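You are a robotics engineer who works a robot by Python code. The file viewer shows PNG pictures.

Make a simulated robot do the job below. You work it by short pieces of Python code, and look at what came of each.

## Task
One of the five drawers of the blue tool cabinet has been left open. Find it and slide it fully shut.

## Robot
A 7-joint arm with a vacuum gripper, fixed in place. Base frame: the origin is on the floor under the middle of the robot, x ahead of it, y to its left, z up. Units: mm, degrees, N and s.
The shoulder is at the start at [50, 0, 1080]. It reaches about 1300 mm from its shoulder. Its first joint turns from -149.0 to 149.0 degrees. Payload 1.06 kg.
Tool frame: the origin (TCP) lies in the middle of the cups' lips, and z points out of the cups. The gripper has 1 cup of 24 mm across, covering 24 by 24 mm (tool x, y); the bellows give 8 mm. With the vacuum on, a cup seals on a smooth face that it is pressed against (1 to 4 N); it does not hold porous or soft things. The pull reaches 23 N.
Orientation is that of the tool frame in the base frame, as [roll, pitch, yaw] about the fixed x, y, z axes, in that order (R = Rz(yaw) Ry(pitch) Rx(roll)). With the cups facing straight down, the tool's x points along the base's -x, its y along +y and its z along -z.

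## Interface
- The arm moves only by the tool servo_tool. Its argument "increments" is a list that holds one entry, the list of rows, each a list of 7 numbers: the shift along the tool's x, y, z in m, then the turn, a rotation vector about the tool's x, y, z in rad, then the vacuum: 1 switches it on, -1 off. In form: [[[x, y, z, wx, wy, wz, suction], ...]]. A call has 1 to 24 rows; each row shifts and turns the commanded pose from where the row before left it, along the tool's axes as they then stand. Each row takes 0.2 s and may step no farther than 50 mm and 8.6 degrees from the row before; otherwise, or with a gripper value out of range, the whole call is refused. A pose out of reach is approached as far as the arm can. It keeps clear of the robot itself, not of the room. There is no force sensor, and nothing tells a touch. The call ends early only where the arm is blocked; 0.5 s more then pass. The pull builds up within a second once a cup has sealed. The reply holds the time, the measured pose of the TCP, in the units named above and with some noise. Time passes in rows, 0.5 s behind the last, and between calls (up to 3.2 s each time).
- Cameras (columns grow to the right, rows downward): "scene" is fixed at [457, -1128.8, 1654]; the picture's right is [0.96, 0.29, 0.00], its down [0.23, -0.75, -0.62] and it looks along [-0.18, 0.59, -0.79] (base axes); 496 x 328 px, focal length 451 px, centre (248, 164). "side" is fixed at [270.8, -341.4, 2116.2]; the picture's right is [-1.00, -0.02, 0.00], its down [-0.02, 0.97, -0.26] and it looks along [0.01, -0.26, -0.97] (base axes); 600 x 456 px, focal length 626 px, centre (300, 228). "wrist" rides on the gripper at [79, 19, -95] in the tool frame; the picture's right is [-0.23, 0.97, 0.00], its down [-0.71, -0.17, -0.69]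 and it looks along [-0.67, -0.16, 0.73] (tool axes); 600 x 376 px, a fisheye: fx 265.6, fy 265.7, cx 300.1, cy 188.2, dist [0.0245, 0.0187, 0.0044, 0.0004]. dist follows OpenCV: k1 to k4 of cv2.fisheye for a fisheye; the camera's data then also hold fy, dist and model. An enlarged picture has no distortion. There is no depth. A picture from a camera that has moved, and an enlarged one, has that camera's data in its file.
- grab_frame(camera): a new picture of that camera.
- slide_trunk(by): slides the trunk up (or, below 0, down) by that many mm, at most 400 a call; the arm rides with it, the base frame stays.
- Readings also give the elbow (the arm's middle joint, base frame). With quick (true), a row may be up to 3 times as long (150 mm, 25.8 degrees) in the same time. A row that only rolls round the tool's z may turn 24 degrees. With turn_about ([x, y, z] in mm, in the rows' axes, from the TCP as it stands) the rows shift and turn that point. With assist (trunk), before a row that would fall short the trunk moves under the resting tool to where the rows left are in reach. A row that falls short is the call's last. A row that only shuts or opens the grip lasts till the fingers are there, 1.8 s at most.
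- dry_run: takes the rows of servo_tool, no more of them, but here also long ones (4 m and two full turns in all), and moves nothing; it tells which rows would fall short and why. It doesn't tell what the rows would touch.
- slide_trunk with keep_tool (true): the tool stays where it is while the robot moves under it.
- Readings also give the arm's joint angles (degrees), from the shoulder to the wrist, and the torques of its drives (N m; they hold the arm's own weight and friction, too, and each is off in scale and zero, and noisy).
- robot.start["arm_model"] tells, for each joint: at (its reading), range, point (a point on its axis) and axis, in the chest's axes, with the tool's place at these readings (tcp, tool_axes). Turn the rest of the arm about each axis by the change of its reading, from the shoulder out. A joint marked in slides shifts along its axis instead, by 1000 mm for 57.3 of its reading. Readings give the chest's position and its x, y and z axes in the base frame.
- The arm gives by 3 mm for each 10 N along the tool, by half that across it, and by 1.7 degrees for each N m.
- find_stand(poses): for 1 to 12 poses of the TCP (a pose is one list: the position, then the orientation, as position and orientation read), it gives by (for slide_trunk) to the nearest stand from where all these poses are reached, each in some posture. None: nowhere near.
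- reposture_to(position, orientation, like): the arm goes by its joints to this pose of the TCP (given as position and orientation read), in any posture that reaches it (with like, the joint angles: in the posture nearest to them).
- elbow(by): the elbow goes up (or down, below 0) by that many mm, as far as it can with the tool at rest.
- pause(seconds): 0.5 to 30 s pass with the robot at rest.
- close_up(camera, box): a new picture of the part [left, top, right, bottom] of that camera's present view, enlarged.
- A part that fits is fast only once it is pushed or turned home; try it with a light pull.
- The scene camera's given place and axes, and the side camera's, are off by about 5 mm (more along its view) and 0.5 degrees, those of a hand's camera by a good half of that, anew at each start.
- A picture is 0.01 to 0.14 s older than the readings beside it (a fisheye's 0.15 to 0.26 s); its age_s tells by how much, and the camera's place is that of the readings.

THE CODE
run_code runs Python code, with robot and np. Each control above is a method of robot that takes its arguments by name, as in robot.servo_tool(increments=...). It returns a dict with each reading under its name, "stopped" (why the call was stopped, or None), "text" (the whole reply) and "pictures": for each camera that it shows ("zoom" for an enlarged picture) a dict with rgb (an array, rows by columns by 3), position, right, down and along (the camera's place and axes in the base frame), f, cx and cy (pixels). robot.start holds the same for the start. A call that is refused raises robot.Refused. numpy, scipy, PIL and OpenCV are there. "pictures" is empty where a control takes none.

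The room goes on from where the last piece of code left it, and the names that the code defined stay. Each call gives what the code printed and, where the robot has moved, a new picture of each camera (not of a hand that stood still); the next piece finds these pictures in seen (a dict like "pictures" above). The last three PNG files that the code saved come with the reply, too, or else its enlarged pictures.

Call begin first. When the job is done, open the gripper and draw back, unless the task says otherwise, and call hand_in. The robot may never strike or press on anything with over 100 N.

Request:
begin()

```text
The code runs in /workdir/runs/start0.
time: 0.0
position: [-17.8, -625.6, 1131.7]
orientation: [180.0, 0.0, 180.0]
joint angles: [96.1, 111.3, 5.6, 5.6, 0.0, -111.3, -96.1]
joint torques: [1.9, 18.39, 10.9, 7.48, -0.05, 0.06, -0.24]
elbow: [-7.3, -532.8, 1288.4]
trunk travel left (down, up): [-575.0, 135.0]
chest position: [-0.8, 0.5, 1080.1]
chest axes: [[1.0, 0.0002, 0.0], [-0.0002, 1.0, 0.0001], [0.0, -0.0001, 1.0]]
at 0 s; pictures: scene, wrist, side
```

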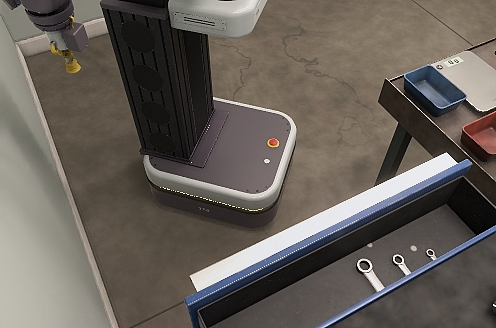

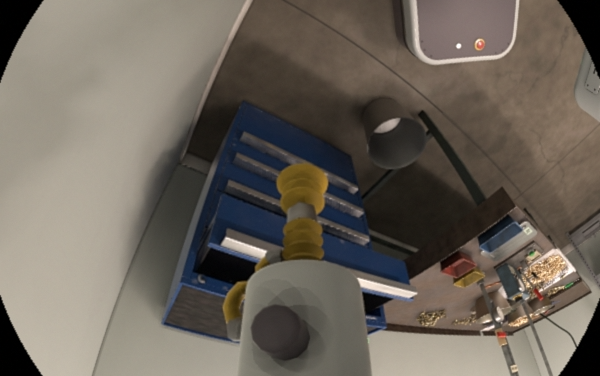

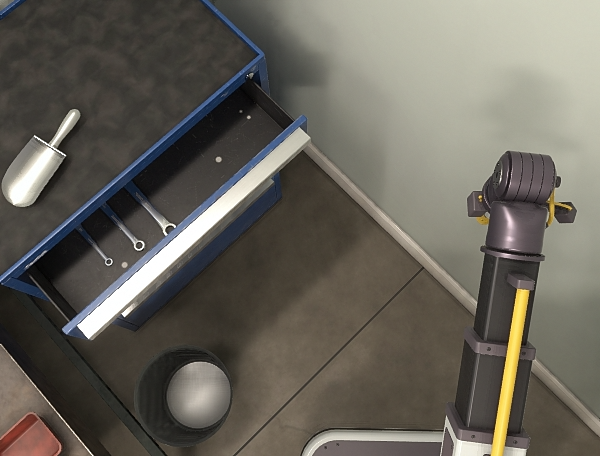

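```python
import json
for k,v in robot.start.items():
    if k=='pictures':
        for c,p in v.items():
            print(c,{a:(b if a!='rgb' else b.shape) for a,b in p.items()})
    else: print(k,v)
from PIL import Image
for c,p in robot.start['pictures'].items():
    im=Image.fromarray(p['rgb']); im.resize((im.width*2,im.height*2),Image.LANCZOS).save(f'{c}0.png')
```

```text
stopped None
text time: 0.0
position: [-17.8, -625.6, 1131.7]
orientation: [180.0, 0.0, 180.0]
joint angles: [96.1, 111.3, 5.6, 5.6, 0.0, -111.3, -96.1]
joint torques: [1.9, 18.39, 10.9, 7.48, -0.05, 0.06, -0.24]
elbow: [-7.3, -532.8, 1288.4]
trunk travel left (down, up): [-575.0, 135.0]
chest position: [-0.8, 0.5, 1080.1]
chest axes: [[1.0, 0.0002, 0.0], [-0.0002, 1.0, 0.0001], [0.0, -0.0001, 1.0]]
time 0.0
position [-17.8, -625.6, 1131.7]
orientation [180.0, 0.0, 180.0]
joint angles [96.1, 111.3, 5.6, 5.6, 0.0, -111.3, -96.1]
joint torques [1.9, 18.39, 10.9, 7.48, -0.05, 0.06, -0.24]
elbow [-7.3, -532.8, 1288.4]
trunk travel left (down, up) [-575.0, 135.0]
chest position [-0.8, 0.5, 1080.1]
chest axes [[1.0, 0.0002, 0.0], [-0.0002, 1.0, 0.0001], [0.0, -0.0001, 1.0]]
scene {'position': array([  457. , -1128.8,  1654. ]), 'right': array([0.9563, 0.2925, 0.    ]), 'down': array([ 0.2305, -0.7534, -0.6159]), 'along': array([-0.1802,  0.589 , -0.7878]), 'f': 450.6, 'cx': 248.0, 'cy': 164.0, 'age_s': 0.133, 'rgb': (328, 496, 3)}
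wrist {'position': array([ -97.3, -606.6, 1228.8]), 'right': array([2.365e-01, 9.716e-01, 7.000e-04]), 'down': array([ 0.7089, -0.173 ,  0.6838]), 'along': array([ 0.6645, -0.1613, -0.7297]), 'f': 265.6, 'cx': 300.1, 'cy': 188.2, 'fy': 265.7, 'dist': array([0.0245, 0.0187, 0.0044, 0.0004]), 'model': 'fisheye', 'age_s': 0.207, 'rgb': (376, 600, 3)}
side {'position': array([ 270.8, -341.4, 2116.2]), 'right': array([-0.9997, -0.023 ,  0.    ]), 'down': array([-0.0223,  0.9663, -0.2566]), 'along': array([ 0.0059, -0.2565, -0.9665]), 'f': 626.4, 'cx': 300.0, 'cy': 228.0, 'age_s': 0.117, 'rgb': (456, 600, 3)}
arm_model {'at': [96.14, 111.32, 5.61, 5.61, 0.0, -111.32, -96.15], 'range': [[-147.0, 147.0], [38.0, 138.0], [0.0, 18.0], [0.0, 18.0], [-164.0, 164.0], [-115.0, 115.0], [-172.0, 172.0]], 'point': [[50.0, 0.1, -129.9], [50.0, 0.1, 0.1], [4.4, -424.0, 166.5], [-7.3, -533.1, 209.4], [-7.3, -533.1, 209.4], [-17.3, -625.8, 245.8], [-17.3, -625.8, 180.8]], 'axis': [[0.0, -0.0001, -1.0], [-0.9943, 0.1069, 0.0], [-0.0996, -0.9262, 0.3636], [-0.0996, -0.9262, 0.3636], [-0.0996, -0.9262, 0.3636], [-0.9943, 0.1069, 0.0], [0.0, -0.0001, -1.0]], 'slides': [False, False, True, True, False, False, False], 'tcp': [-17.3, -625.8, 52.8], 'tool_axes': [[-1.0, -0.0002, 0.0], [-0.0002, 1.0, -0.0001], [0.0, -0.0001, -1.0]]}
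at 0 s; pictures: scene0.png, wrist0.png, side0.png
```

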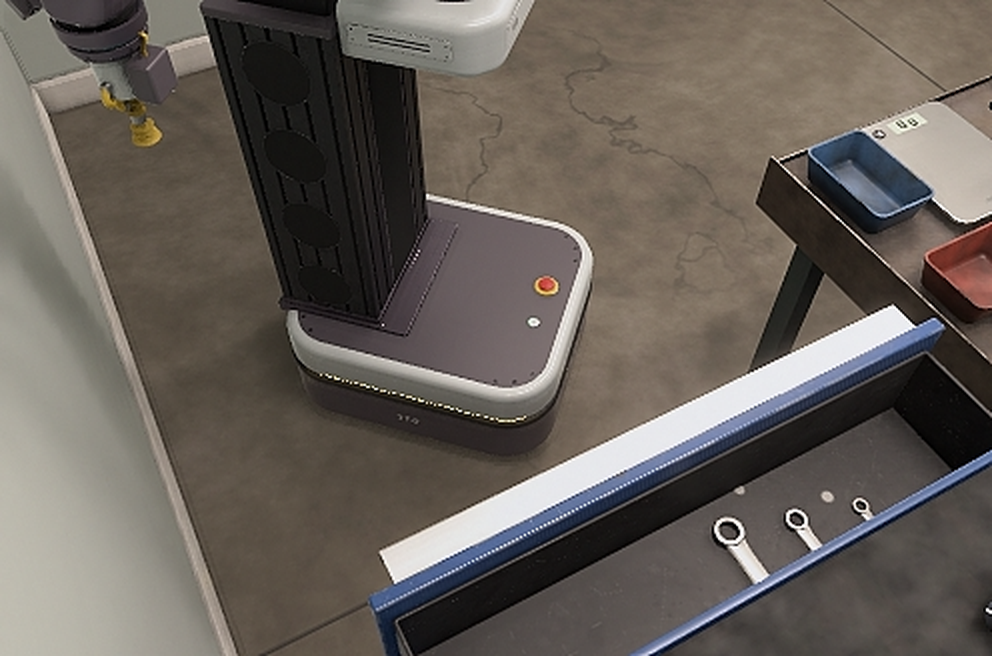

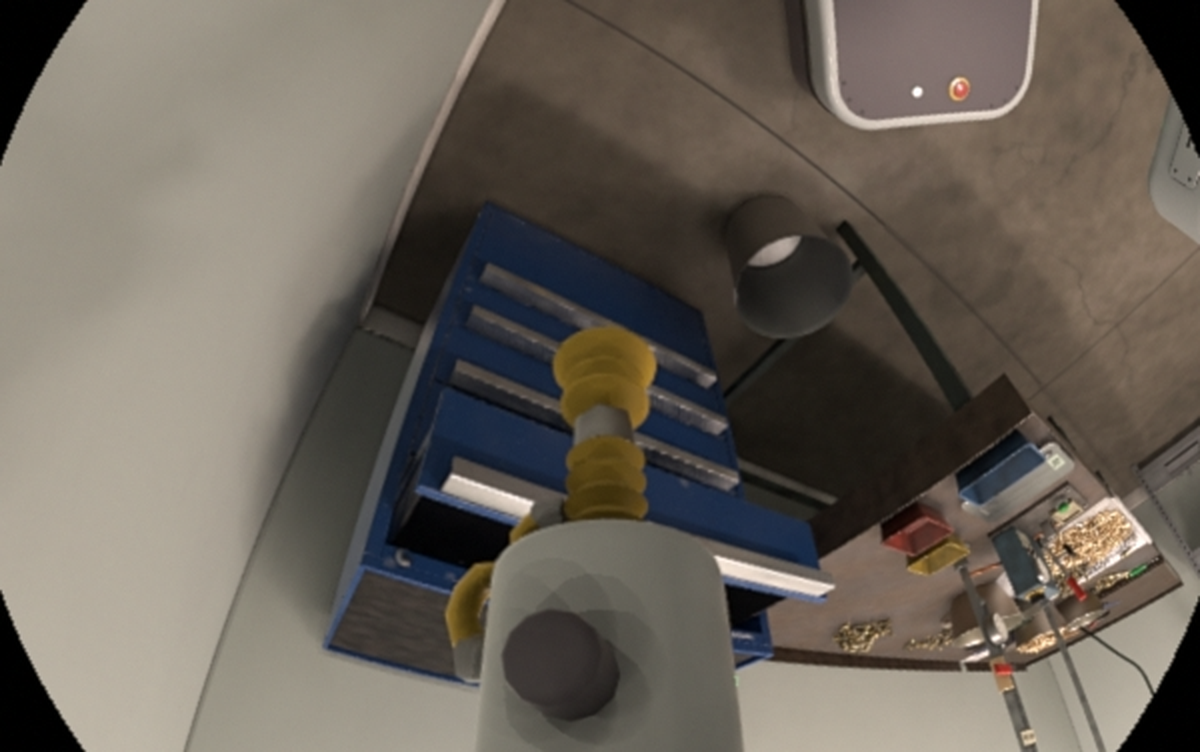

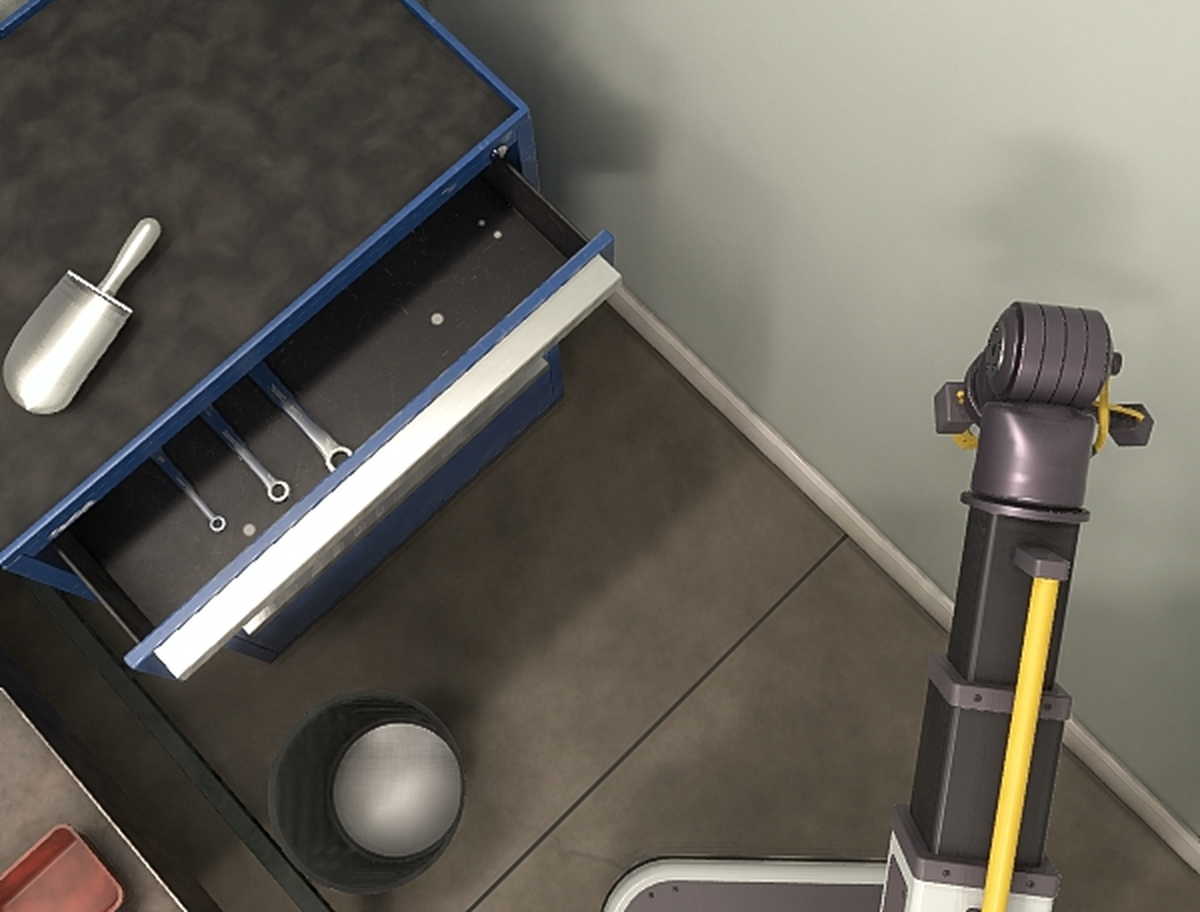

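```python
def save(p,name,s=1):
    im=Image.fromarray(p['rgb'])
    if s!=1: im=im.resize((int(im.width*s),int(im.height*s)),Image.LANCZOS)
    im.save(name)
def info(p): return {a:(b if a!='rgb' else b.shape) for a,b in p.items()}
Z={}
Z['sideA']=robot.close_up(camera='side',box=[220,35,340,165])['pictures']['zoom']
Z['sideB']=robot.close_up(camera='side',box=[0,250,140,360])['pictures']['zoom']
Z['wrist']=robot.close_up(camera='wrist',box=[150,90,430,350])['pictures']['zoom']
for k in Z: print(k,info(Z[k])); save(Z[k],k+'.png')
```

```text
sideA {'position': array([ 270.8, -341.4, 2116.2]), 'right': array([-0.9997, -0.023 ,  0.    ]), 'down': array([-0.0223,  0.9663, -0.2566]), 'along': array([ 0.0059, -0.2565, -0.9665]), 'f': 2197.3, 'cx': 370.2, 'cy': 677.0, 'age_s': 0.117, 'rgb': (456, 600, 3)}
sideB {'position': array([ 270.8, -341.4, 2116.2]), 'right': array([-0.9997, -0.023 ,  0.    ]), 'down': array([-0.0223,  0.9663, -0.2566]), 'along': array([ 0.0059, -0.2565, -0.9665]), 'f': 2596.8, 'cx': 1243.6, 'cy': -91.2, 'age_s': 0.117, 'rgb': (456, 600, 3)}
wrist {'position': array([ -97.3, -606.6, 1228.8]), 'right': array([2.365e-01, 9.716e-01, 7.000e-04]), 'down': array([ 0.7089, -0.173 ,  0.6838]), 'along': array([ 0.6645, -0.1613, -0.7297]), 'f': 456.0, 'cx': 325.9, 'cy': 222.0, 'age_s': 0.207, 'rgb': (600, 600, 3)}
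at 0 s; pictures: sideA.png, sideB.png, wrist.png
```

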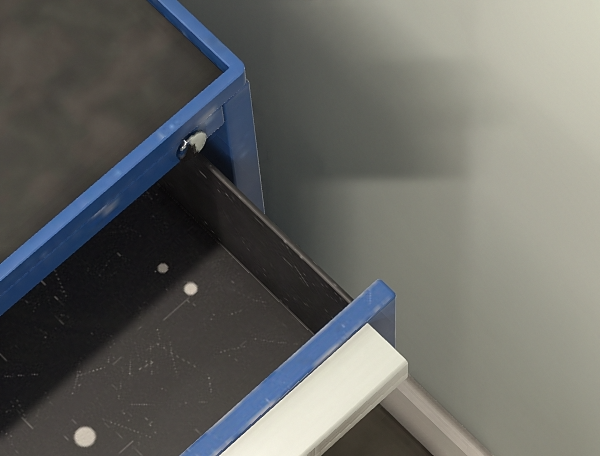

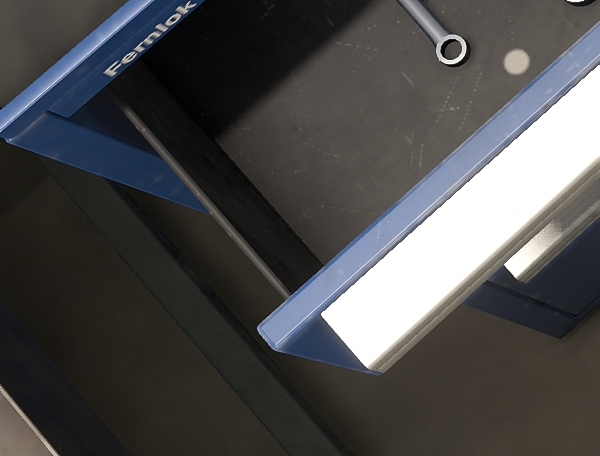

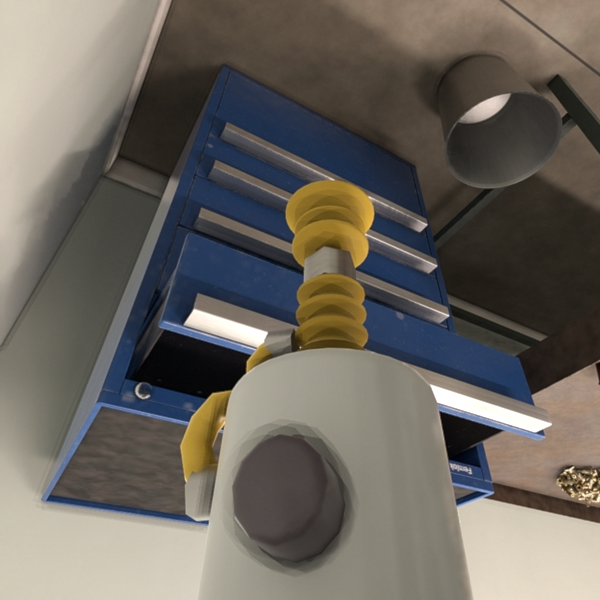

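```python
Z['scA']=robot.close_up(camera='scene',box=[170,250,270,328])['pictures']['zoom']
Z['scB']=robot.close_up(camera='scene',box=[396,135,496,245])['pictures']['zoom']
for k in ['scA','scB']: print(k,info(Z[k])); save(Z[k],k+'.png')
```

```text
scA {'position': array([  457. , -1128.8,  1654. ]), 'right': array([0.9563, 0.2925, 0.    ]), 'down': array([ 0.2305, -0.7534, -0.6159]), 'along': array([-0.1802,  0.589 , -0.7878]), 'f': 1894.8, 'cx': 365.7, 'cy': -361.6, 'age_s': 0.133, 'rgb': (328, 496, 3)}
scB {'position': array([  457. , -1128.8,  1654. ]), 'right': array([0.9563, 0.2925, 0.    ]), 'down': array([ 0.2305, -0.7534, -0.6159]), 'along': array([-0.1802,  0.589 , -0.7878]), 'f': 1343.6, 'cx': -243.5, 'cy': 86.5, 'age_s': 0.133, 'rgb': (328, 496, 3)}
at 0 s; pictures: scA.png, scB.png
```

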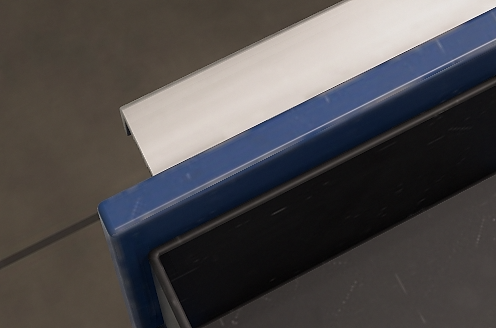

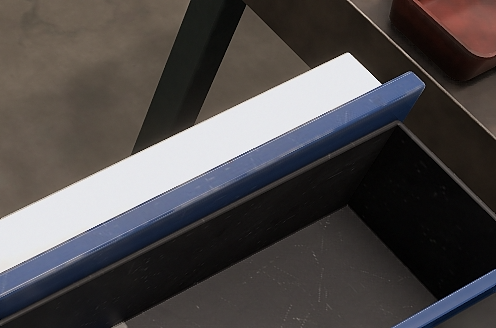

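```python
def ray(p,u,v):
    d=p['along']+p['right']*(u-p['cx'])/p['f']+p['down']*(v-p['cy'])/p['f']
    return np.array(p['position'],float),d/np.linalg.norm(d)
def tri(*obs):
    A=np.zeros((3,3));b=np.zeros(3);R=[ray(*o) for o in obs]
    for o,d in R:
        M=np.eye(3)-np.outer(d,d);A+=M;b+=M@o
    X=np.linalg.solve(A,b)
    return X.round(1),[round(np.linalg.norm(np.cross(X-o,d)),1) for o,d in R]
def onz(p,u,v,z):
    o,d=ray(p,u,v); return (o+d*(z-o[2])/d[2]).round(1)
def proj(p,X):
    d=np.array(X)-p['position']; z=d@p['along']
    return (p['cx']+p['f']*(d@p['right'])/z, p['cy']+p['f']*(d@p['down'])/z)
print('front top outer A',tri((Z['sideA'],395,294),(Z['scA'],98,205),(Z['wrist'],160,325)))
print('front top outer A',tri((Z['sideA'],395,294),(Z['scA'],98,205)))
print('front top inner A',tri((Z['sideA'],380,279),(Z['scA'],111,236)))
print('handle outer A',tri((Z['sideA'],408,362),(Z['scA'],121,108)))
print('front top outer B',tri((Z['sideB'],273,348),(Z['scB'],410,71),(Z['wrist'],545,436)))
print('front top outer B',tri((Z['sideB'],273,348),(Z['scB'],410,71)))
print('front top inner B',tri((Z['sideB'],257,328),(Z['scB'],425,84)))
print('handle outer B',tri((Z['sideB'],368,369),(Z['scB'],348,52)))
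print('front bottom A',tri((Z['sideA'],395,346),(Z['wrist'],189,232)))
print('front bottom B',tri((Z['sideB'],382,374),(Z['wrist'],518,358)))
print('cab top corner A',tri((Z['sideA'],244,66),(Z['wrist'],99,404)))
print('cab top corner B',tri((Z['sideB'],-3,135),(Z['wrist'],493,492)))
print('lock',tri((Z['sideA'],193,143),(Z['wrist'],143,390)))
S=robot.start['pictures']
print('cab bottom A',tri((S['side'],281,198),(Z['wrist'],223,65)))
print('cab bottom B',tri((Z['sideB'],563,338),(Z['wrist'],415,166)))
```

```text
front top outer A (array([ 273.1, -887.5,  936.2]), [np.float64(4.5), np.float64(3.5), np.float64(3.5)])
front top outer A (array([ 270.9, -888.6,  928.2]), [np.float64(2.2), np.float64(2.2)])
front top inner A (array([ 280.1, -898.4,  927.2]), [np.float64(2.3), np.float64(2.3)])
handle outer A (array([ 263.1, -847. ,  925.1]), [np.float64(2.8), np.float64(2.8)])
front top outer B (array([ 716.2, -441.7,  928.9]), [np.float64(3.5), np.float64(2.9), np.float64(0.9)])
front top outer B (array([ 716.5, -440.9,  927.1]), [np.float64(3.1), np.float64(3.1)])
front top inner B (array([ 725.8, -449.8,  926.8]), [np.float64(3.8), np.float64(3.8)])
handle outer B (array([ 674.8, -432.7,  923.5]), [np.float64(4.2), np.float64(4.2)])
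front bottom A (array([ 271. , -897.8,  798.4]), [np.float64(14.1), np.float64(14.1)])
front bottom B (array([ 706.9, -442.4,  794.9]), [np.float64(2.3), np.float64(2.3)])
cab top corner A (array([  360.6, -1004.5,   977.1]), [np.float64(3.4), np.float64(3.4)])
cab top corner B (array([ 832. , -530.8,  970.5]), [np.float64(2.6), np.float64(2.6)])
lock (array([ 390.4, -970.6,  948.7]), [np.float64(2.8), np.float64(2.8)])
cab bottom A (array([ 351.6, -997.7,   48.1]), [np.float64(1.5), np.float64(1.5)])
cab bottom B (array([ 816.6, -531.1,   35.2]), [np.float64(2.6), np.float64(2.6)])
at 0 s; pictures: none, as the robot has not moved
```

```python
from scipy.spatial.transform import Rotation as Rot
A=np.array([270.9,-888.6,928]);B=np.array([716.5,-440.9,928])
t=(B-A)/np.linalg.norm(B-A); n=np.array([t[1],-t[0],0]); up=np.array([0,0,1.])
def tnz(X): X=np.array(X); return np.array([X@t,X@n,X[2]]).round(1)
def W(a,b,c): return a*t+b*n+c*up
print(t,n,tnz(A),tnz(B))
for uv in [(312,141),(425,255),(474,302),(600,423)]:
    print('wall',tnz(onz(S['side'],*uv,90)))
print('tcp',tnz(robot.start['position']),'shoulder',tnz([50,0,1080]))
for nm,X in [('cabA',[360.6,-1004.5,977]),('cabB',[832,-530.8,970]),('hA',[263.1,-847,925]),('hB',[674.8,-432.7,923.5])]: print(nm,tnz(X))
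def Rz_x(z,x):
    z=np.array(z,float);z/=np.linalg.norm(z);x=np.array(x,float);x=x-z*(x@z);x/=np.linalg.norm(x)
    return np.column_stack([x,np.cross(z,x),z])
def eul(R): return Rot.from_matrix(R).as_euler('xyz',degrees=True)
def mat(e): return Rot.from_euler('xyz',e,degrees=True).as_matrix()
cur=dict(p=np.array(robot.start['position']),R=mat(robot.start['orientation']))
def rows_to(p0,R0,p1,R1,step=30,astep=6,vac=-1):
    rv=Rot.from_matrix(R0.T@R1).as_rotvec()
    N=int(max(1,np.ceil(np.linalg.norm(p1-p0)/step),np.ceil(np.degrees(np.linalg.norm(rv))/astep)))
    rows=[];R=R0.copy()
    for i in range(N):
        d=R.T@(p1-p0)/N/1000
        rows.append([*map(float,d),*map(float,rv/N),vac]); R=R@Rot.from_rotvec(rv/N).as_matrix()
    return rows
tc=(tnz(A)[0]+tnz(B)[0])/2
for nm,x in [('down',-up),('up',up),('+t',t),('-t',-t)]:
    R=Rz_x(n,x)
    print(nm,eul(R).round(1), robot.find_stand(poses=[[*map(float,W(tc,nn,850)),*map(float,eul(R))] for nn in (700,820,980)])['text'])
```

```text
[0.70544254 0.70876711 0.        ] [ 0.70876711 -0.70544254  0.        ] [-438.7  818.9  928. ] [193.  818.9 928. ]
wall [-670.  1017.7   90. ]
wall [-657.8  467.8   90. ]
wall [-658.7  250.7   90. ]
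wall [-660.7 -271.2   90. ]
tcp [-456.   428.7 1131.7] shoulder [  35.3   35.4 1080. ]
cabA [-457.6  964.2  977. ]
cabB [210.7 964.1 970. ]
hA [-414.7  784.   925. ]
hB [169.3 783.5 923.5]
solution.py:74: UserWarning: Gimbal lock detected. Setting third angle to zero since it is not possible to uniquely determine all angles.
down [44.9 90.   0. ] by: 0.0
up [135.1 -90.    0. ] by: 0.0
+t [90.   0.  45.1] by: 0.0
-t [ -90.     0.  -134.9] by: 0.0
at 0 s; pictures: scene, wrist, side
```

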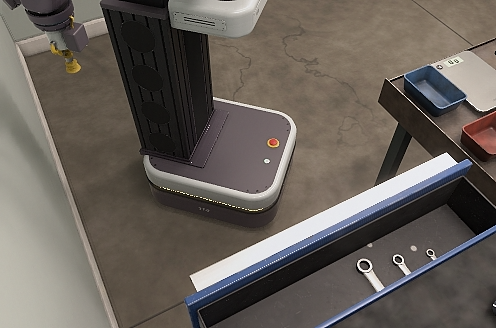

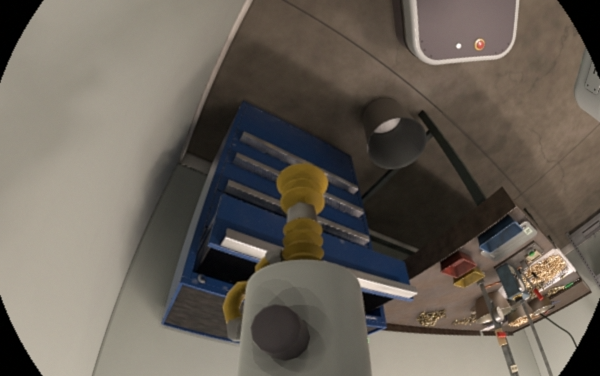

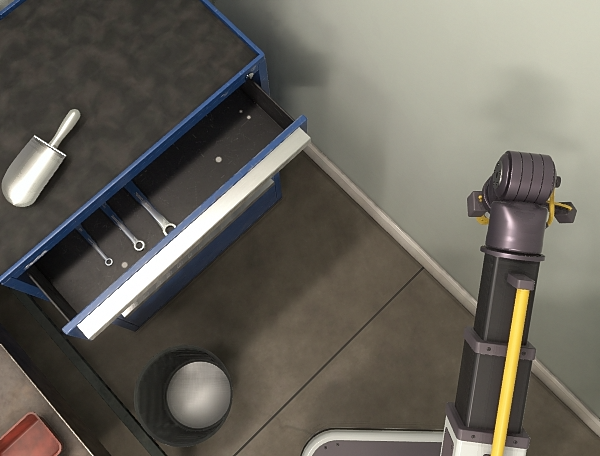

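```python
def upd(r):
    cur['p']=np.array(r['position'],float);cur['R']=mat(r['orientation']);cur['r']=r
def show(r):
    R=mat(r['orientation'])
    print('t',r['time'],'stopped',r['stopped'],'tnz',tnz(r['position']),'z-axis',(np.array([R[:,2]@t,R[:,2]@n,R[2,2]])).round(3),'q',r['joint angles'],'tau',r['joint torques'])
def go(p1,R1,step=30,astep=6,dry=False):
    rows=rows_to(cur['p'],cur['R'],np.array(p1,float),R1,step,astep)
    if dry:
        print(robot.dry_run(increments=[rows])['text']);return
    for i in range(0,len(rows),24):
        r=robot.servo_tool(increments=[rows[i:i+24]]);upd(r);show(r)
        if r['stopped']: print(r['text']);break
    return r
Rd=Rz_x(-up,-t); Rp=Rz_x(n,-t)
go(W(tc,560,1100),Rd,dry=True)
r=go(W(tc,560,1100),Rd,step=25)
go(W(tc,710,1180),Rp,dry=True)
```

```text
every row is in reach
t 3.5 stopped None tnz [-121.7  561.1 1100.8] z-axis [ 0. -0. -1.] q [61.5, 111.3, 3.1, 3.1, -0.1, -111.3, -106.5] tau [1.65, 16.35, 11.02, 7.53, 0.0, 0.01, -0.2]
every row is in reach
at 3 s; pictures: scene, wrist, side
```

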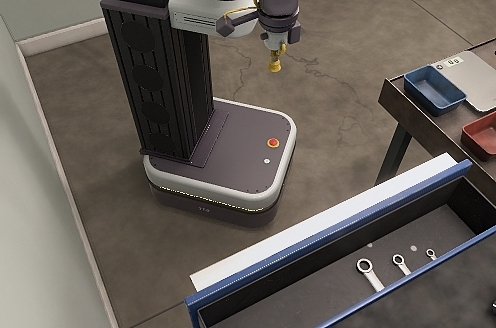

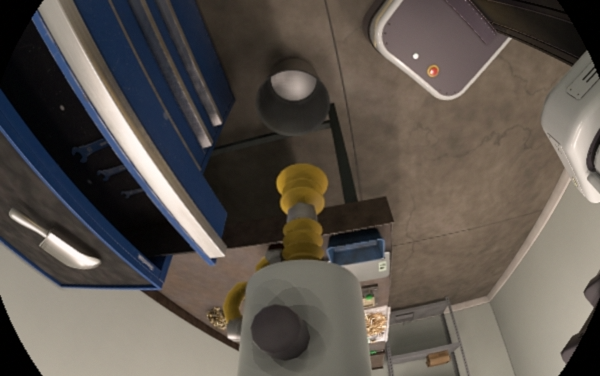

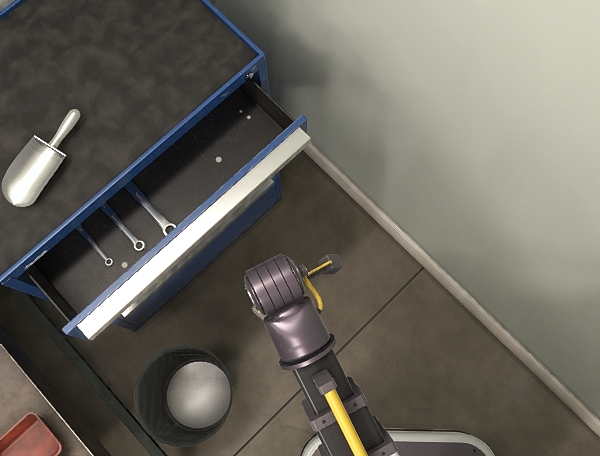

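```python
r=go(W(tc,710,1180),Rp,step=20,astep=5)
print(r['text'])
```

```text
t 7.7 stopped None tnz [-123.3  708.9 1179.9] z-axis [ 0.003  1.    -0.002] q [63.2, 101.3, 1.1, 1.1, 59.3, -21.7, -147.4] tau [2.22, 15.02, 5.42, 3.06, 0.17, 0.46, -0.26]
time: 7.7
position: [415.5, -587.5, 1179.9]
orientation: [-90.1, 0.1, -134.7]
joint angles: [63.2, 101.3, 1.1, 1.1, 59.3, -21.7, -147.4]
joint torques: [2.22, 15.02, 5.42, 3.06, 0.17, 0.46, -0.26]
elbow: [235.8, -363.5, 1162.5]
joints allow a turn about the tool's z of: [320.0, -20.0]
trunk travel left (down, up): [-575.0, 135.0]
chest position: [-0.8, 0.6, 1080.1]
chest axes: [[1.0, 0.0, 0.0], [0.0, 1.0, 0.0], [0.0, 0.0, 1.0]]
at 8 s; pictures: scene, wrist, side
```

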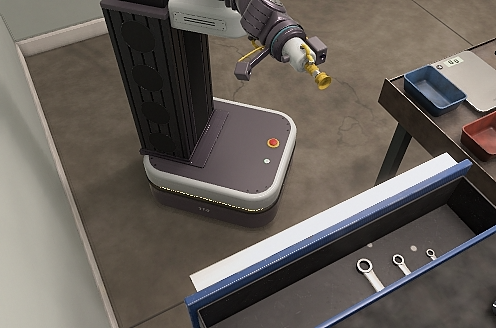

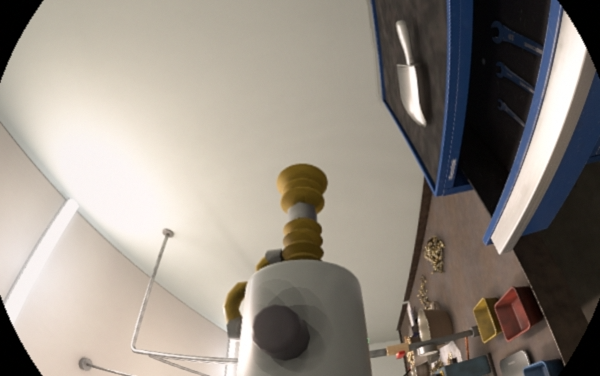

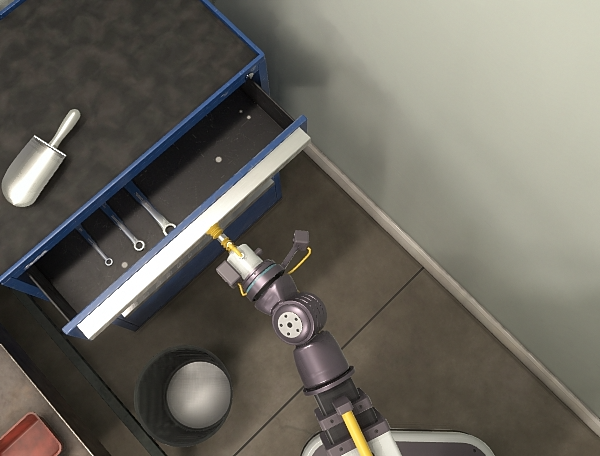

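```python
r=robot.slide_trunk(by=-200);upd(r);show(r)
F1={c:robot.grab_frame(camera=c)['pictures'][c] for c in ['wrist','side','scene']}
save(F1['wrist'],'w1.png',1.5)
print(proj(F1['side'],cur['p']),proj(F1['scene'],cur['p']))
```

```text
t 10.4 stopped None tnz [-124.1  710.2  981.7] z-axis [ 0.005  1.    -0.003] q [63.2, 101.2, 1.1, 1.1, 59.6, -21.7, -147.8] tau [1.71, 15.08, 5.0, 3.08, 0.23, 0.5, -0.32]
(np.float64(224.85433837515944), np.float64(254.23716033766883)) (np.float64(310.4470112819773), np.float64(162.88676019414078))
at 10 s; pictures: scene, wrist, side, w1.png
```

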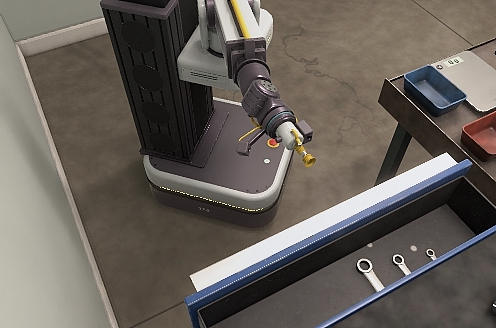

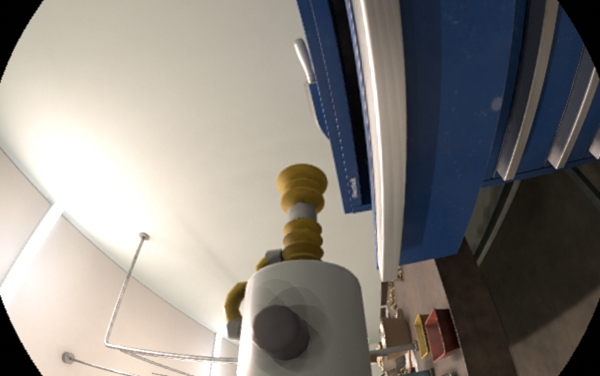

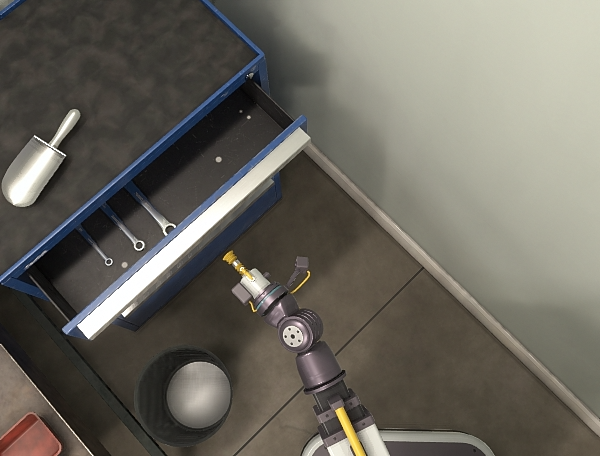

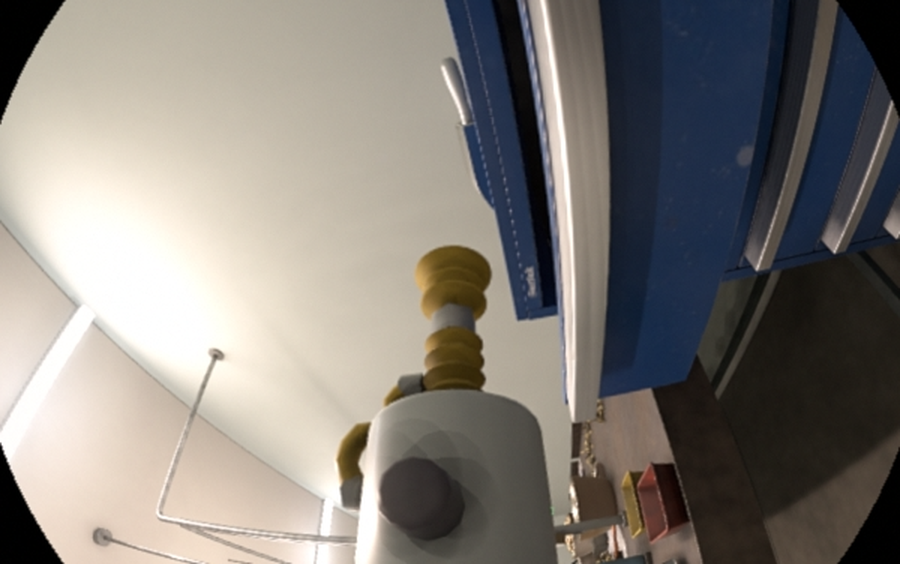

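```python
Z['w1']=robot.close_up(camera='wrist',box=[330,120,530,320])['pictures']['zoom']
r=robot.slide_trunk(by=-130);upd(r);show(r)
F2={c:robot.grab_frame(camera=c)['pictures'][c] for c in ['wrist','side','scene']}
Z['w2']=robot.close_up(camera='wrist',box=[180,100,420,340])['pictures']['zoom']
save(Z['w1'],'w1.png');save(Z['w2'],'w2.png')
print(info(Z['w1']),info(Z['w2']))
```

```text
t 12.6 stopped None tnz [-124.4  709.6  851.4] z-axis [ 0.005  1.    -0.003] q [63.3, 101.6, 1.1, 1.1, 58.8, -21.9, -146.8] tau [1.64, 15.14, 5.12, 3.14, 0.23, 0.52, -0.31]
{'position': array([ 292.2, -579.7,  962.6]), 'right': array([ 0.1646,  0.1699, -0.9716]), 'down': array([0.0096, 0.9848, 0.1739]), 'along': array([ 0.9863, -0.038 ,  0.1604]), 'f': 536.0, 'cx': -61.1, 'cy': 201.7, 'age_s': 0.193, 'rgb': (600, 600, 3)} {'position': array([ 292.2, -578.5,  832.4]), 'right': array([ 0.1631,  0.1704, -0.9718]), 'down': array([0.0121, 0.9845, 0.1747]), 'along': array([ 0.9865, -0.0403,  0.1585]), 'f': 556.4, 'cx': 300.2, 'cy': 212.4, 'age_s': 0.194, 'rgb': (600, 600, 3)}
at 13 s; pictures: scene, wrist, side, w1.png, w2.png
```

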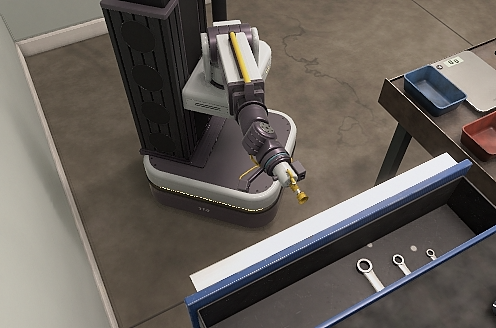

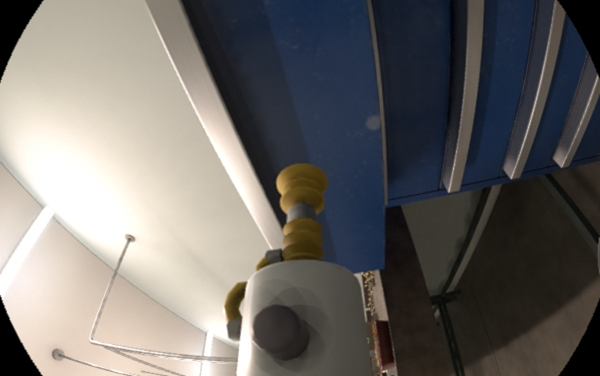

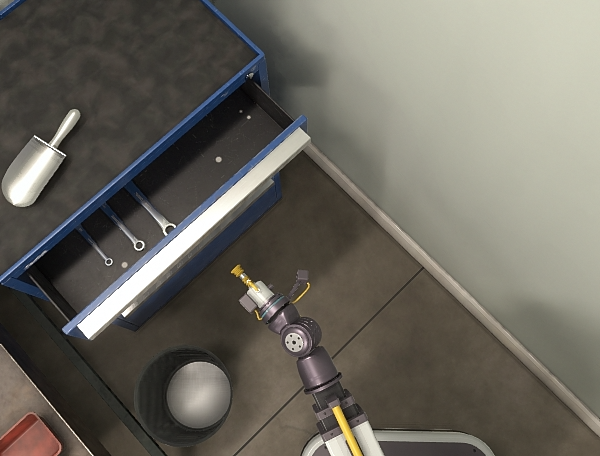

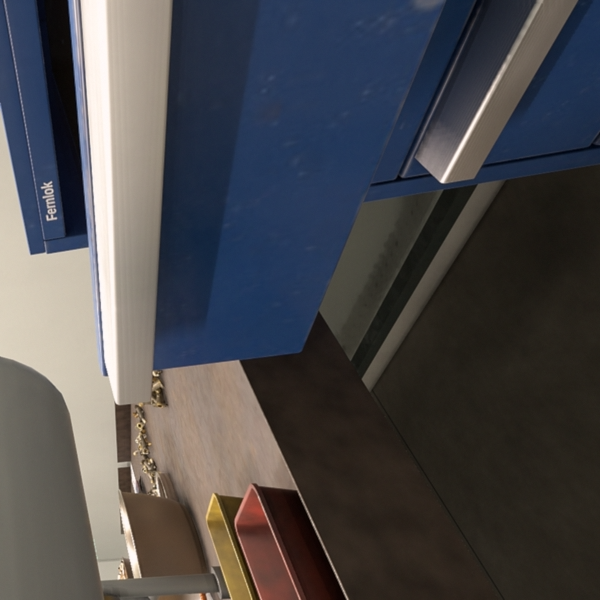

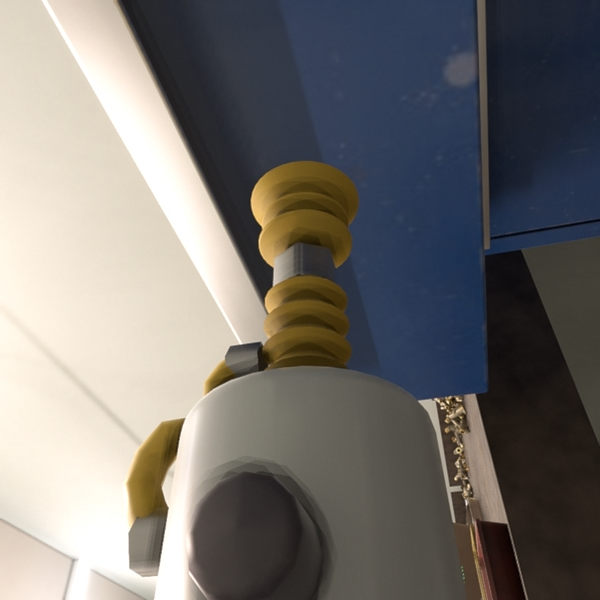

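```python
import cv2
_ray=ray
def ray(p,u,v):
    if p.get('model')=='fisheye':
        K=np.array([[p['f'],0,p['cx']],[0,p['fy'],p['cy']],[0,0,1]])
        x,y=cv2.fisheye.undistortPoints(np.array([[[u,v]]],float),K,np.array(p['dist'],float))[0,0]
        d=p['along']+p['right']*x+p['down']*y
        return np.array(p['position'],float),d/np.linalg.norm(d)
    return _ray(p,u,v)
def T(nm,*o):
    X,e=tri(*o);print(nm,tnz(X),[float(a) for a in e])
T('spot',(F1['wrist'],496.3,103.5),(Z['w2'],461,69))
T('front bottom B',(Z['w1'],302,351),(Z['w2'],487,392))
T('front bottom B',(Z['w1'],302,351),(Z['w2'],487,392),(Z['sideB'],382,374))
T('front top B',(Z['w1'],104,376),(Z['sideB'],273,348),(Z['scB'],410,71))
T('handle top B',(Z['w1'],116,404),(Z['sideB'],368,369),(Z['scB'],348,52))
T('handle bottom B',(Z['w1'],151,402),(Z['sideB'],380,372))
T('handle3 end',(Z['w1'],474,179),(F2['wrist'],459,190))
def onn(p,u,v,nn):
    o,d=ray(p,u,v); return tnz(o+d*(nn-o@n)/(d@n))
print(onn(Z['w1'],151,402,784),onn(Z['w1'],116,404,784),onn(Z['w1'],302,351,819),onn(Z['w2'],487,392,819))
print(onn(Z['w2'],150,80,784),onn(Z['w2'],41,0,784))
```

```text
spot [-76.1 825.5 793.5] [0.9, 0.9]
front bottom B [197.5 824.  786.5] [0.8, 0.8]
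front bottom B [186.4 816.2 789.2] [3.4, 1.7, 3.5]
front top B [192.  819.4 928.6] [1.2, 3.5, 2.8]
handle top B [167.4 784.7 926.9] [2.2, 5.3, 3.8]
handle bottom B [165.8 782.8 904.9] [2.0, 2.0]
handle3 end [175.7 943.3 607.2] [0.3, 0.3]
[163.8 784.  905.5] [161.  784.  928.3] [186.4 819.  791.2] [189.6 819.  787.4]
[-121.5  784.   904.2] [-154.9  784.   925.1]
at 13 s; pictures: none, as the robot has not moved
```

```python
zc=847
r=go(W(tc,800,zc),Rp,step=15)
r=go(W(tc,850,zc),Rp,step=4)
```

```text
t 14.5 stopped None tnz [-120.7  799.5  847.5] z-axis [0.005 1.    0.005] q [60.3, 99.4, 3.5, 3.5, 60.6, -18.1, -149.4] tau [2.02, 17.59, 4.32, 2.87, 0.21, 0.46, -0.3]
t 17.5 stopped None tnz [-123.3  848.5  846.5] z-axis [-0.004  1.     0.005] q [59.2, 98.6, 4.8, 4.8, 59.8, -16.3, -148.9] tau [1.77, 18.69, 8.36, 7.04, -0.03, 0.58, -0.21]
at 18 s; pictures: scene, wrist, side
```

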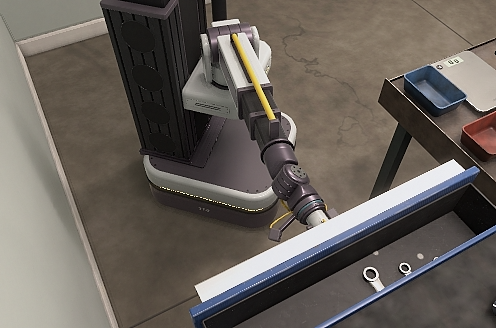

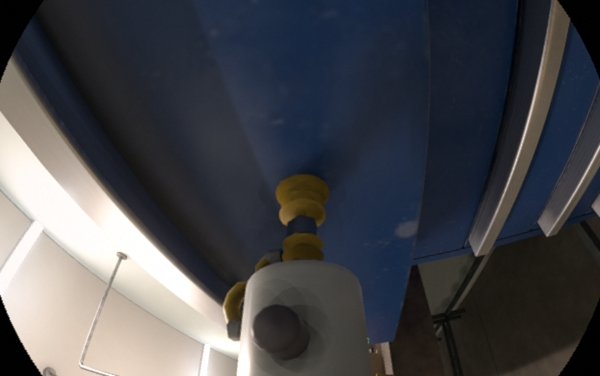

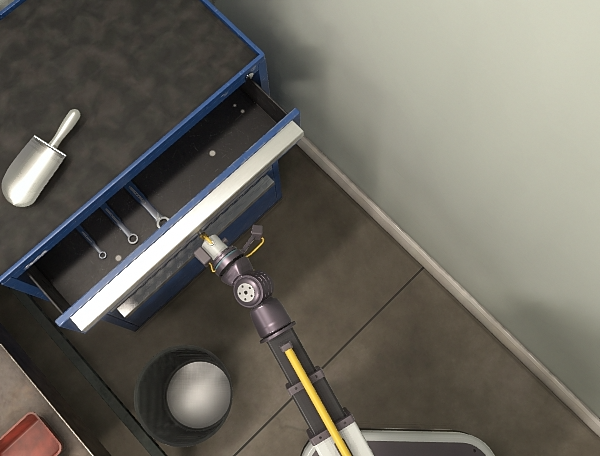

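```python
def push(mm,step=4):
    N=int(np.ceil(abs(mm)/step))
    d=cur['R'].T@n*mm/N/1000
    r=robot.servo_tool(increments=[[[*map(float,d),0,0,0,-1]]*N]);upd(r);show(r);return r
for k in range(3):
    r=push(34,5)
    if r['stopped'] or r['joint torques'][3]>35: break
Z['a']=robot.close_up(camera='side',box=[220,35,320,135])['pictures']['zoom'];save(Z['a'],'a.png')
Z['b']=robot.close_up(camera='side',box=[0,240,110,330])['pictures']['zoom'];save(Z['b'],'b.png')
```

```text
t 19.3 stopped None tnz [-125.   881.5  846. ] z-axis [-0.008  1.     0.005] q [58.5, 98.2, 5.7, 5.7, 59.5, -15.5, -148.7] tau [3.13, 18.47, 7.92, 6.72, 0.0, 0.65, -0.27]
t 21.1 stopped None tnz [-124.2  916.8  845.7] z-axis [-0.008  1.     0.005] q [57.8, 97.9, 6.7, 6.7, 59.4, -14.7, -148.7] tau [1.91, 21.83, 7.6, 6.53, 0.19, 0.74, -0.28]
t 23.0 stopped None tnz [-125.1  951.3  846.1] z-axis [-0.008  1.     0.007] q [57.2, 97.5, 7.6, 7.6, 59.6, -14.0, -149.0] tau [0.94, 21.62, 7.46, 6.47, 0.14, 0.44, -0.28]
at 23 s; pictures: scene, wrist, side, a.png, b.png
```

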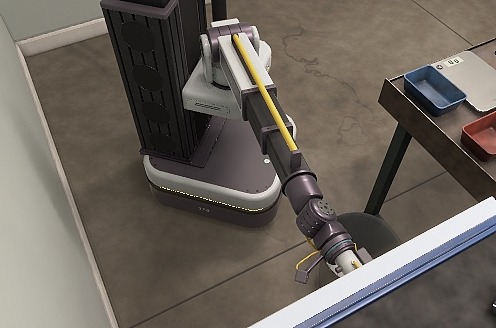

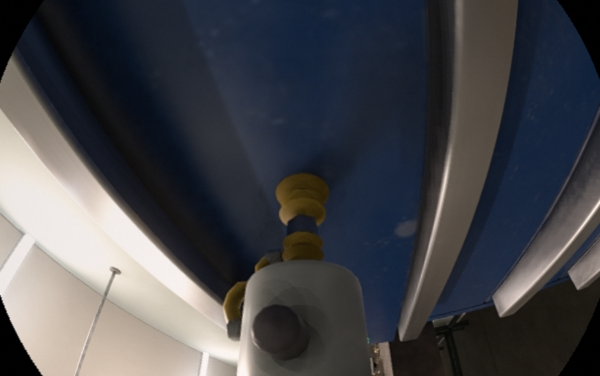

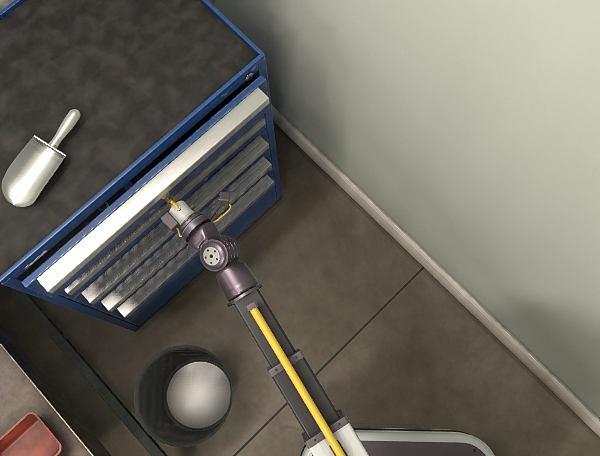

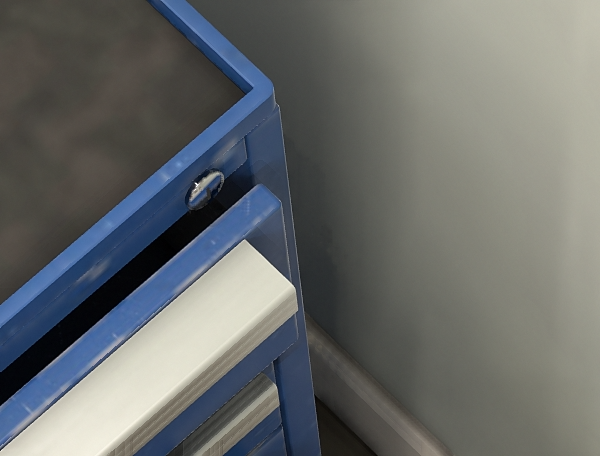

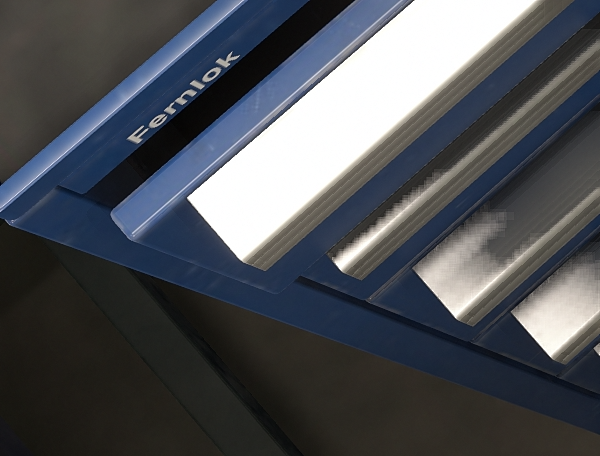

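```python
print(tnz(onz(Z['a'],281,205,928)),tnz(onz(Z['b'],129,238,928)))
print('handles (t=169 plane):')
def ont(p,u,v,tt):
    o,d=ray(p,u,v); return tnz(o+d*(tt-o@t)/(d@t))
for uv in [(243,262),(341,270),(457,320),(552,358)]: print(ont(Z['b'],*uv,169.3))
r=push(12,2)
r=push(5,1.5)
Z['a']=robot.close_up(camera='side',box=[220,35,320,135])['pictures']['zoom'];save(Z['a'],'a.png')
Z['b']=robot.close_up(camera='side',box=[0,240,110,330])['pictures']['zoom'];save(Z['b'],'b.png')
```

```text
[-439.8  941.4  928. ] [190.9 940.  928. ]
handles (t=169 plane):
[169.3 911.4 906.6]
[169.3 941.1 750.1]
[169.3 941.5 594.1]
[169.3 945.4 430.7]
t 24.6 stopped None tnz [-124.2  964.8  846.5] z-axis [-0.008  1.     0.007] q [57.0, 97.3, 8.0, 8.0, 59.6, -13.8, -149.0] tau [2.23, 22.26, 3.01, 1.57, 0.16, 0.36, -0.28]
t 25.8 stopped None tnz [-125.   970.8  848.9] z-axis [-0.004  1.     0.005] q [57.0, 97.4, 8.2, 8.2, 59.5, -13.8, -148.8] tau [1.36, 23.16, 3.11, 1.91, 0.11, 0.42, -0.26]
at 26 s; pictures: scene, wrist, side, a.png, b.png
```

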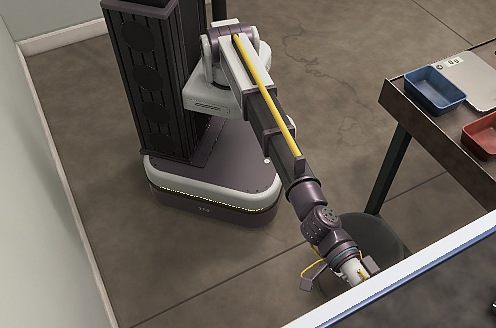

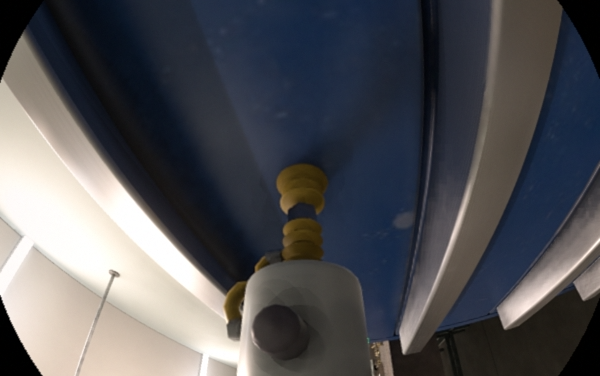

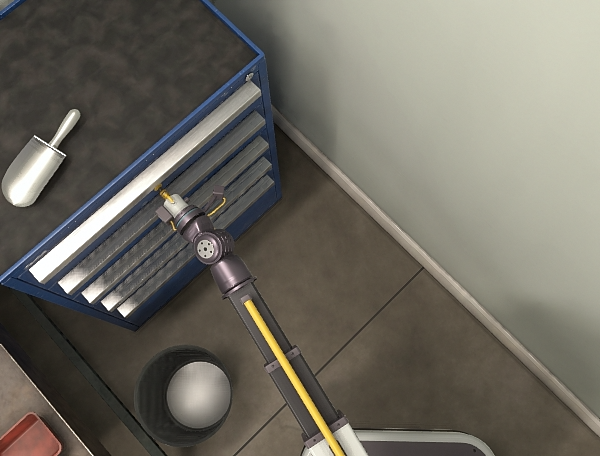

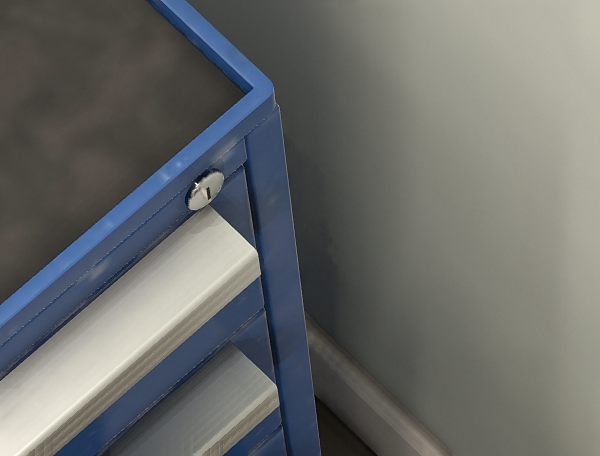

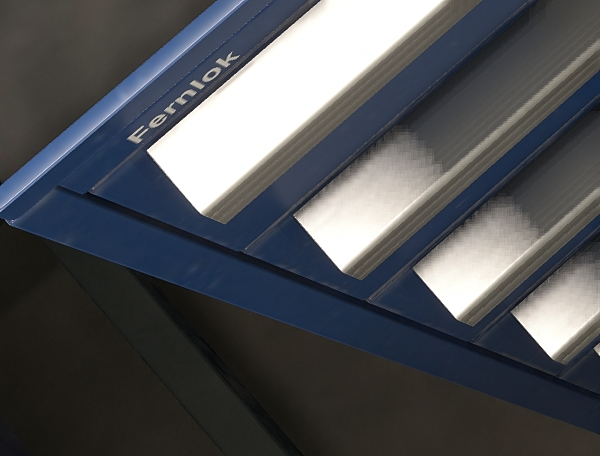

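```python
for uv in [(201,213),(341,270),(457,320),(552,358)]: print(ont(Z['b'],*uv,169.3))
print('handle root',[ont(Z['b'],*uv,169.3) for uv in [(147,151),(293,215),(414,270),(511,312)]])
b0=robot.close_up(camera='side',box=[10,255,90,315])['pictures']['zoom']
for k in range(5):
    r=push(3.5,1.2)
    if r['stopped'] or r['joint torques'][3]>11: break
b1=robot.close_up(camera='side',box=[10,255,90,315])['pictures']['zoom']
save(b0,'b0.png');save(b1,'b1.png')
g=lambda p:cv2.cvtColor(p['rgb'],cv2.COLOR_RGB2GRAY).astype(np.float32)
print(cv2.phaseCorrelate(g(b0)[20:220,100:400],g(b1)[20:220,100:400]))
```

```text
[169.3 937.9 906.2]
[169.3 941.1 750.1]
[169.3 941.5 594.1]
[169.3 945.4 430.7]
handle root [array([169.3, 971.3, 906.9]), array([169.3, 974.5, 750.4]), array([169.3, 975.5, 592.2]), array([169.3, 979.1, 432.1])]
t 26.7 stopped None tnz [-125.   972.8  847.5] z-axis [-0.008  1.     0.007] q [57.0, 97.4, 8.2, 8.2, 59.5, -13.7, -148.9] tau [0.67, 22.41, 5.28, 4.09, 0.01, 0.44, -0.23]
t 27.7 stopped None tnz [-125.2  975.4  847.8] z-axis [-0.008  1.     0.007] q [56.9, 97.3, 8.3, 8.3, 59.5, -13.7, -148.9] tau [1.38, 20.47, 6.35, 5.47, -0.09, 0.28, -0.23]
t 28.6 stopped None tnz [-125.1  978.2  848.7] z-axis [-0.008  1.     0.007] q [56.9, 97.3, 8.4, 8.4, 59.5, -13.6, -148.9] tau [0.46, 20.95, 8.06, 6.85, -0.04, 0.16, -0.22]
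t 29.3 stopped None tnz [-125.1  978.6  848.8] z-axis [-0.008  1.     0.007] q [56.9, 97.2, 8.4, 8.4, 59.5, -13.6, -148.9] tau [-0.67, 21.15, 15.83, 15.09, 0.08, 0.5, -0.27]
((-0.19278987179009732, -0.1960624791883987), 0.9780522397359213)
at 29 s; pictures: scene, wrist, side, b0.png, b1.png
```

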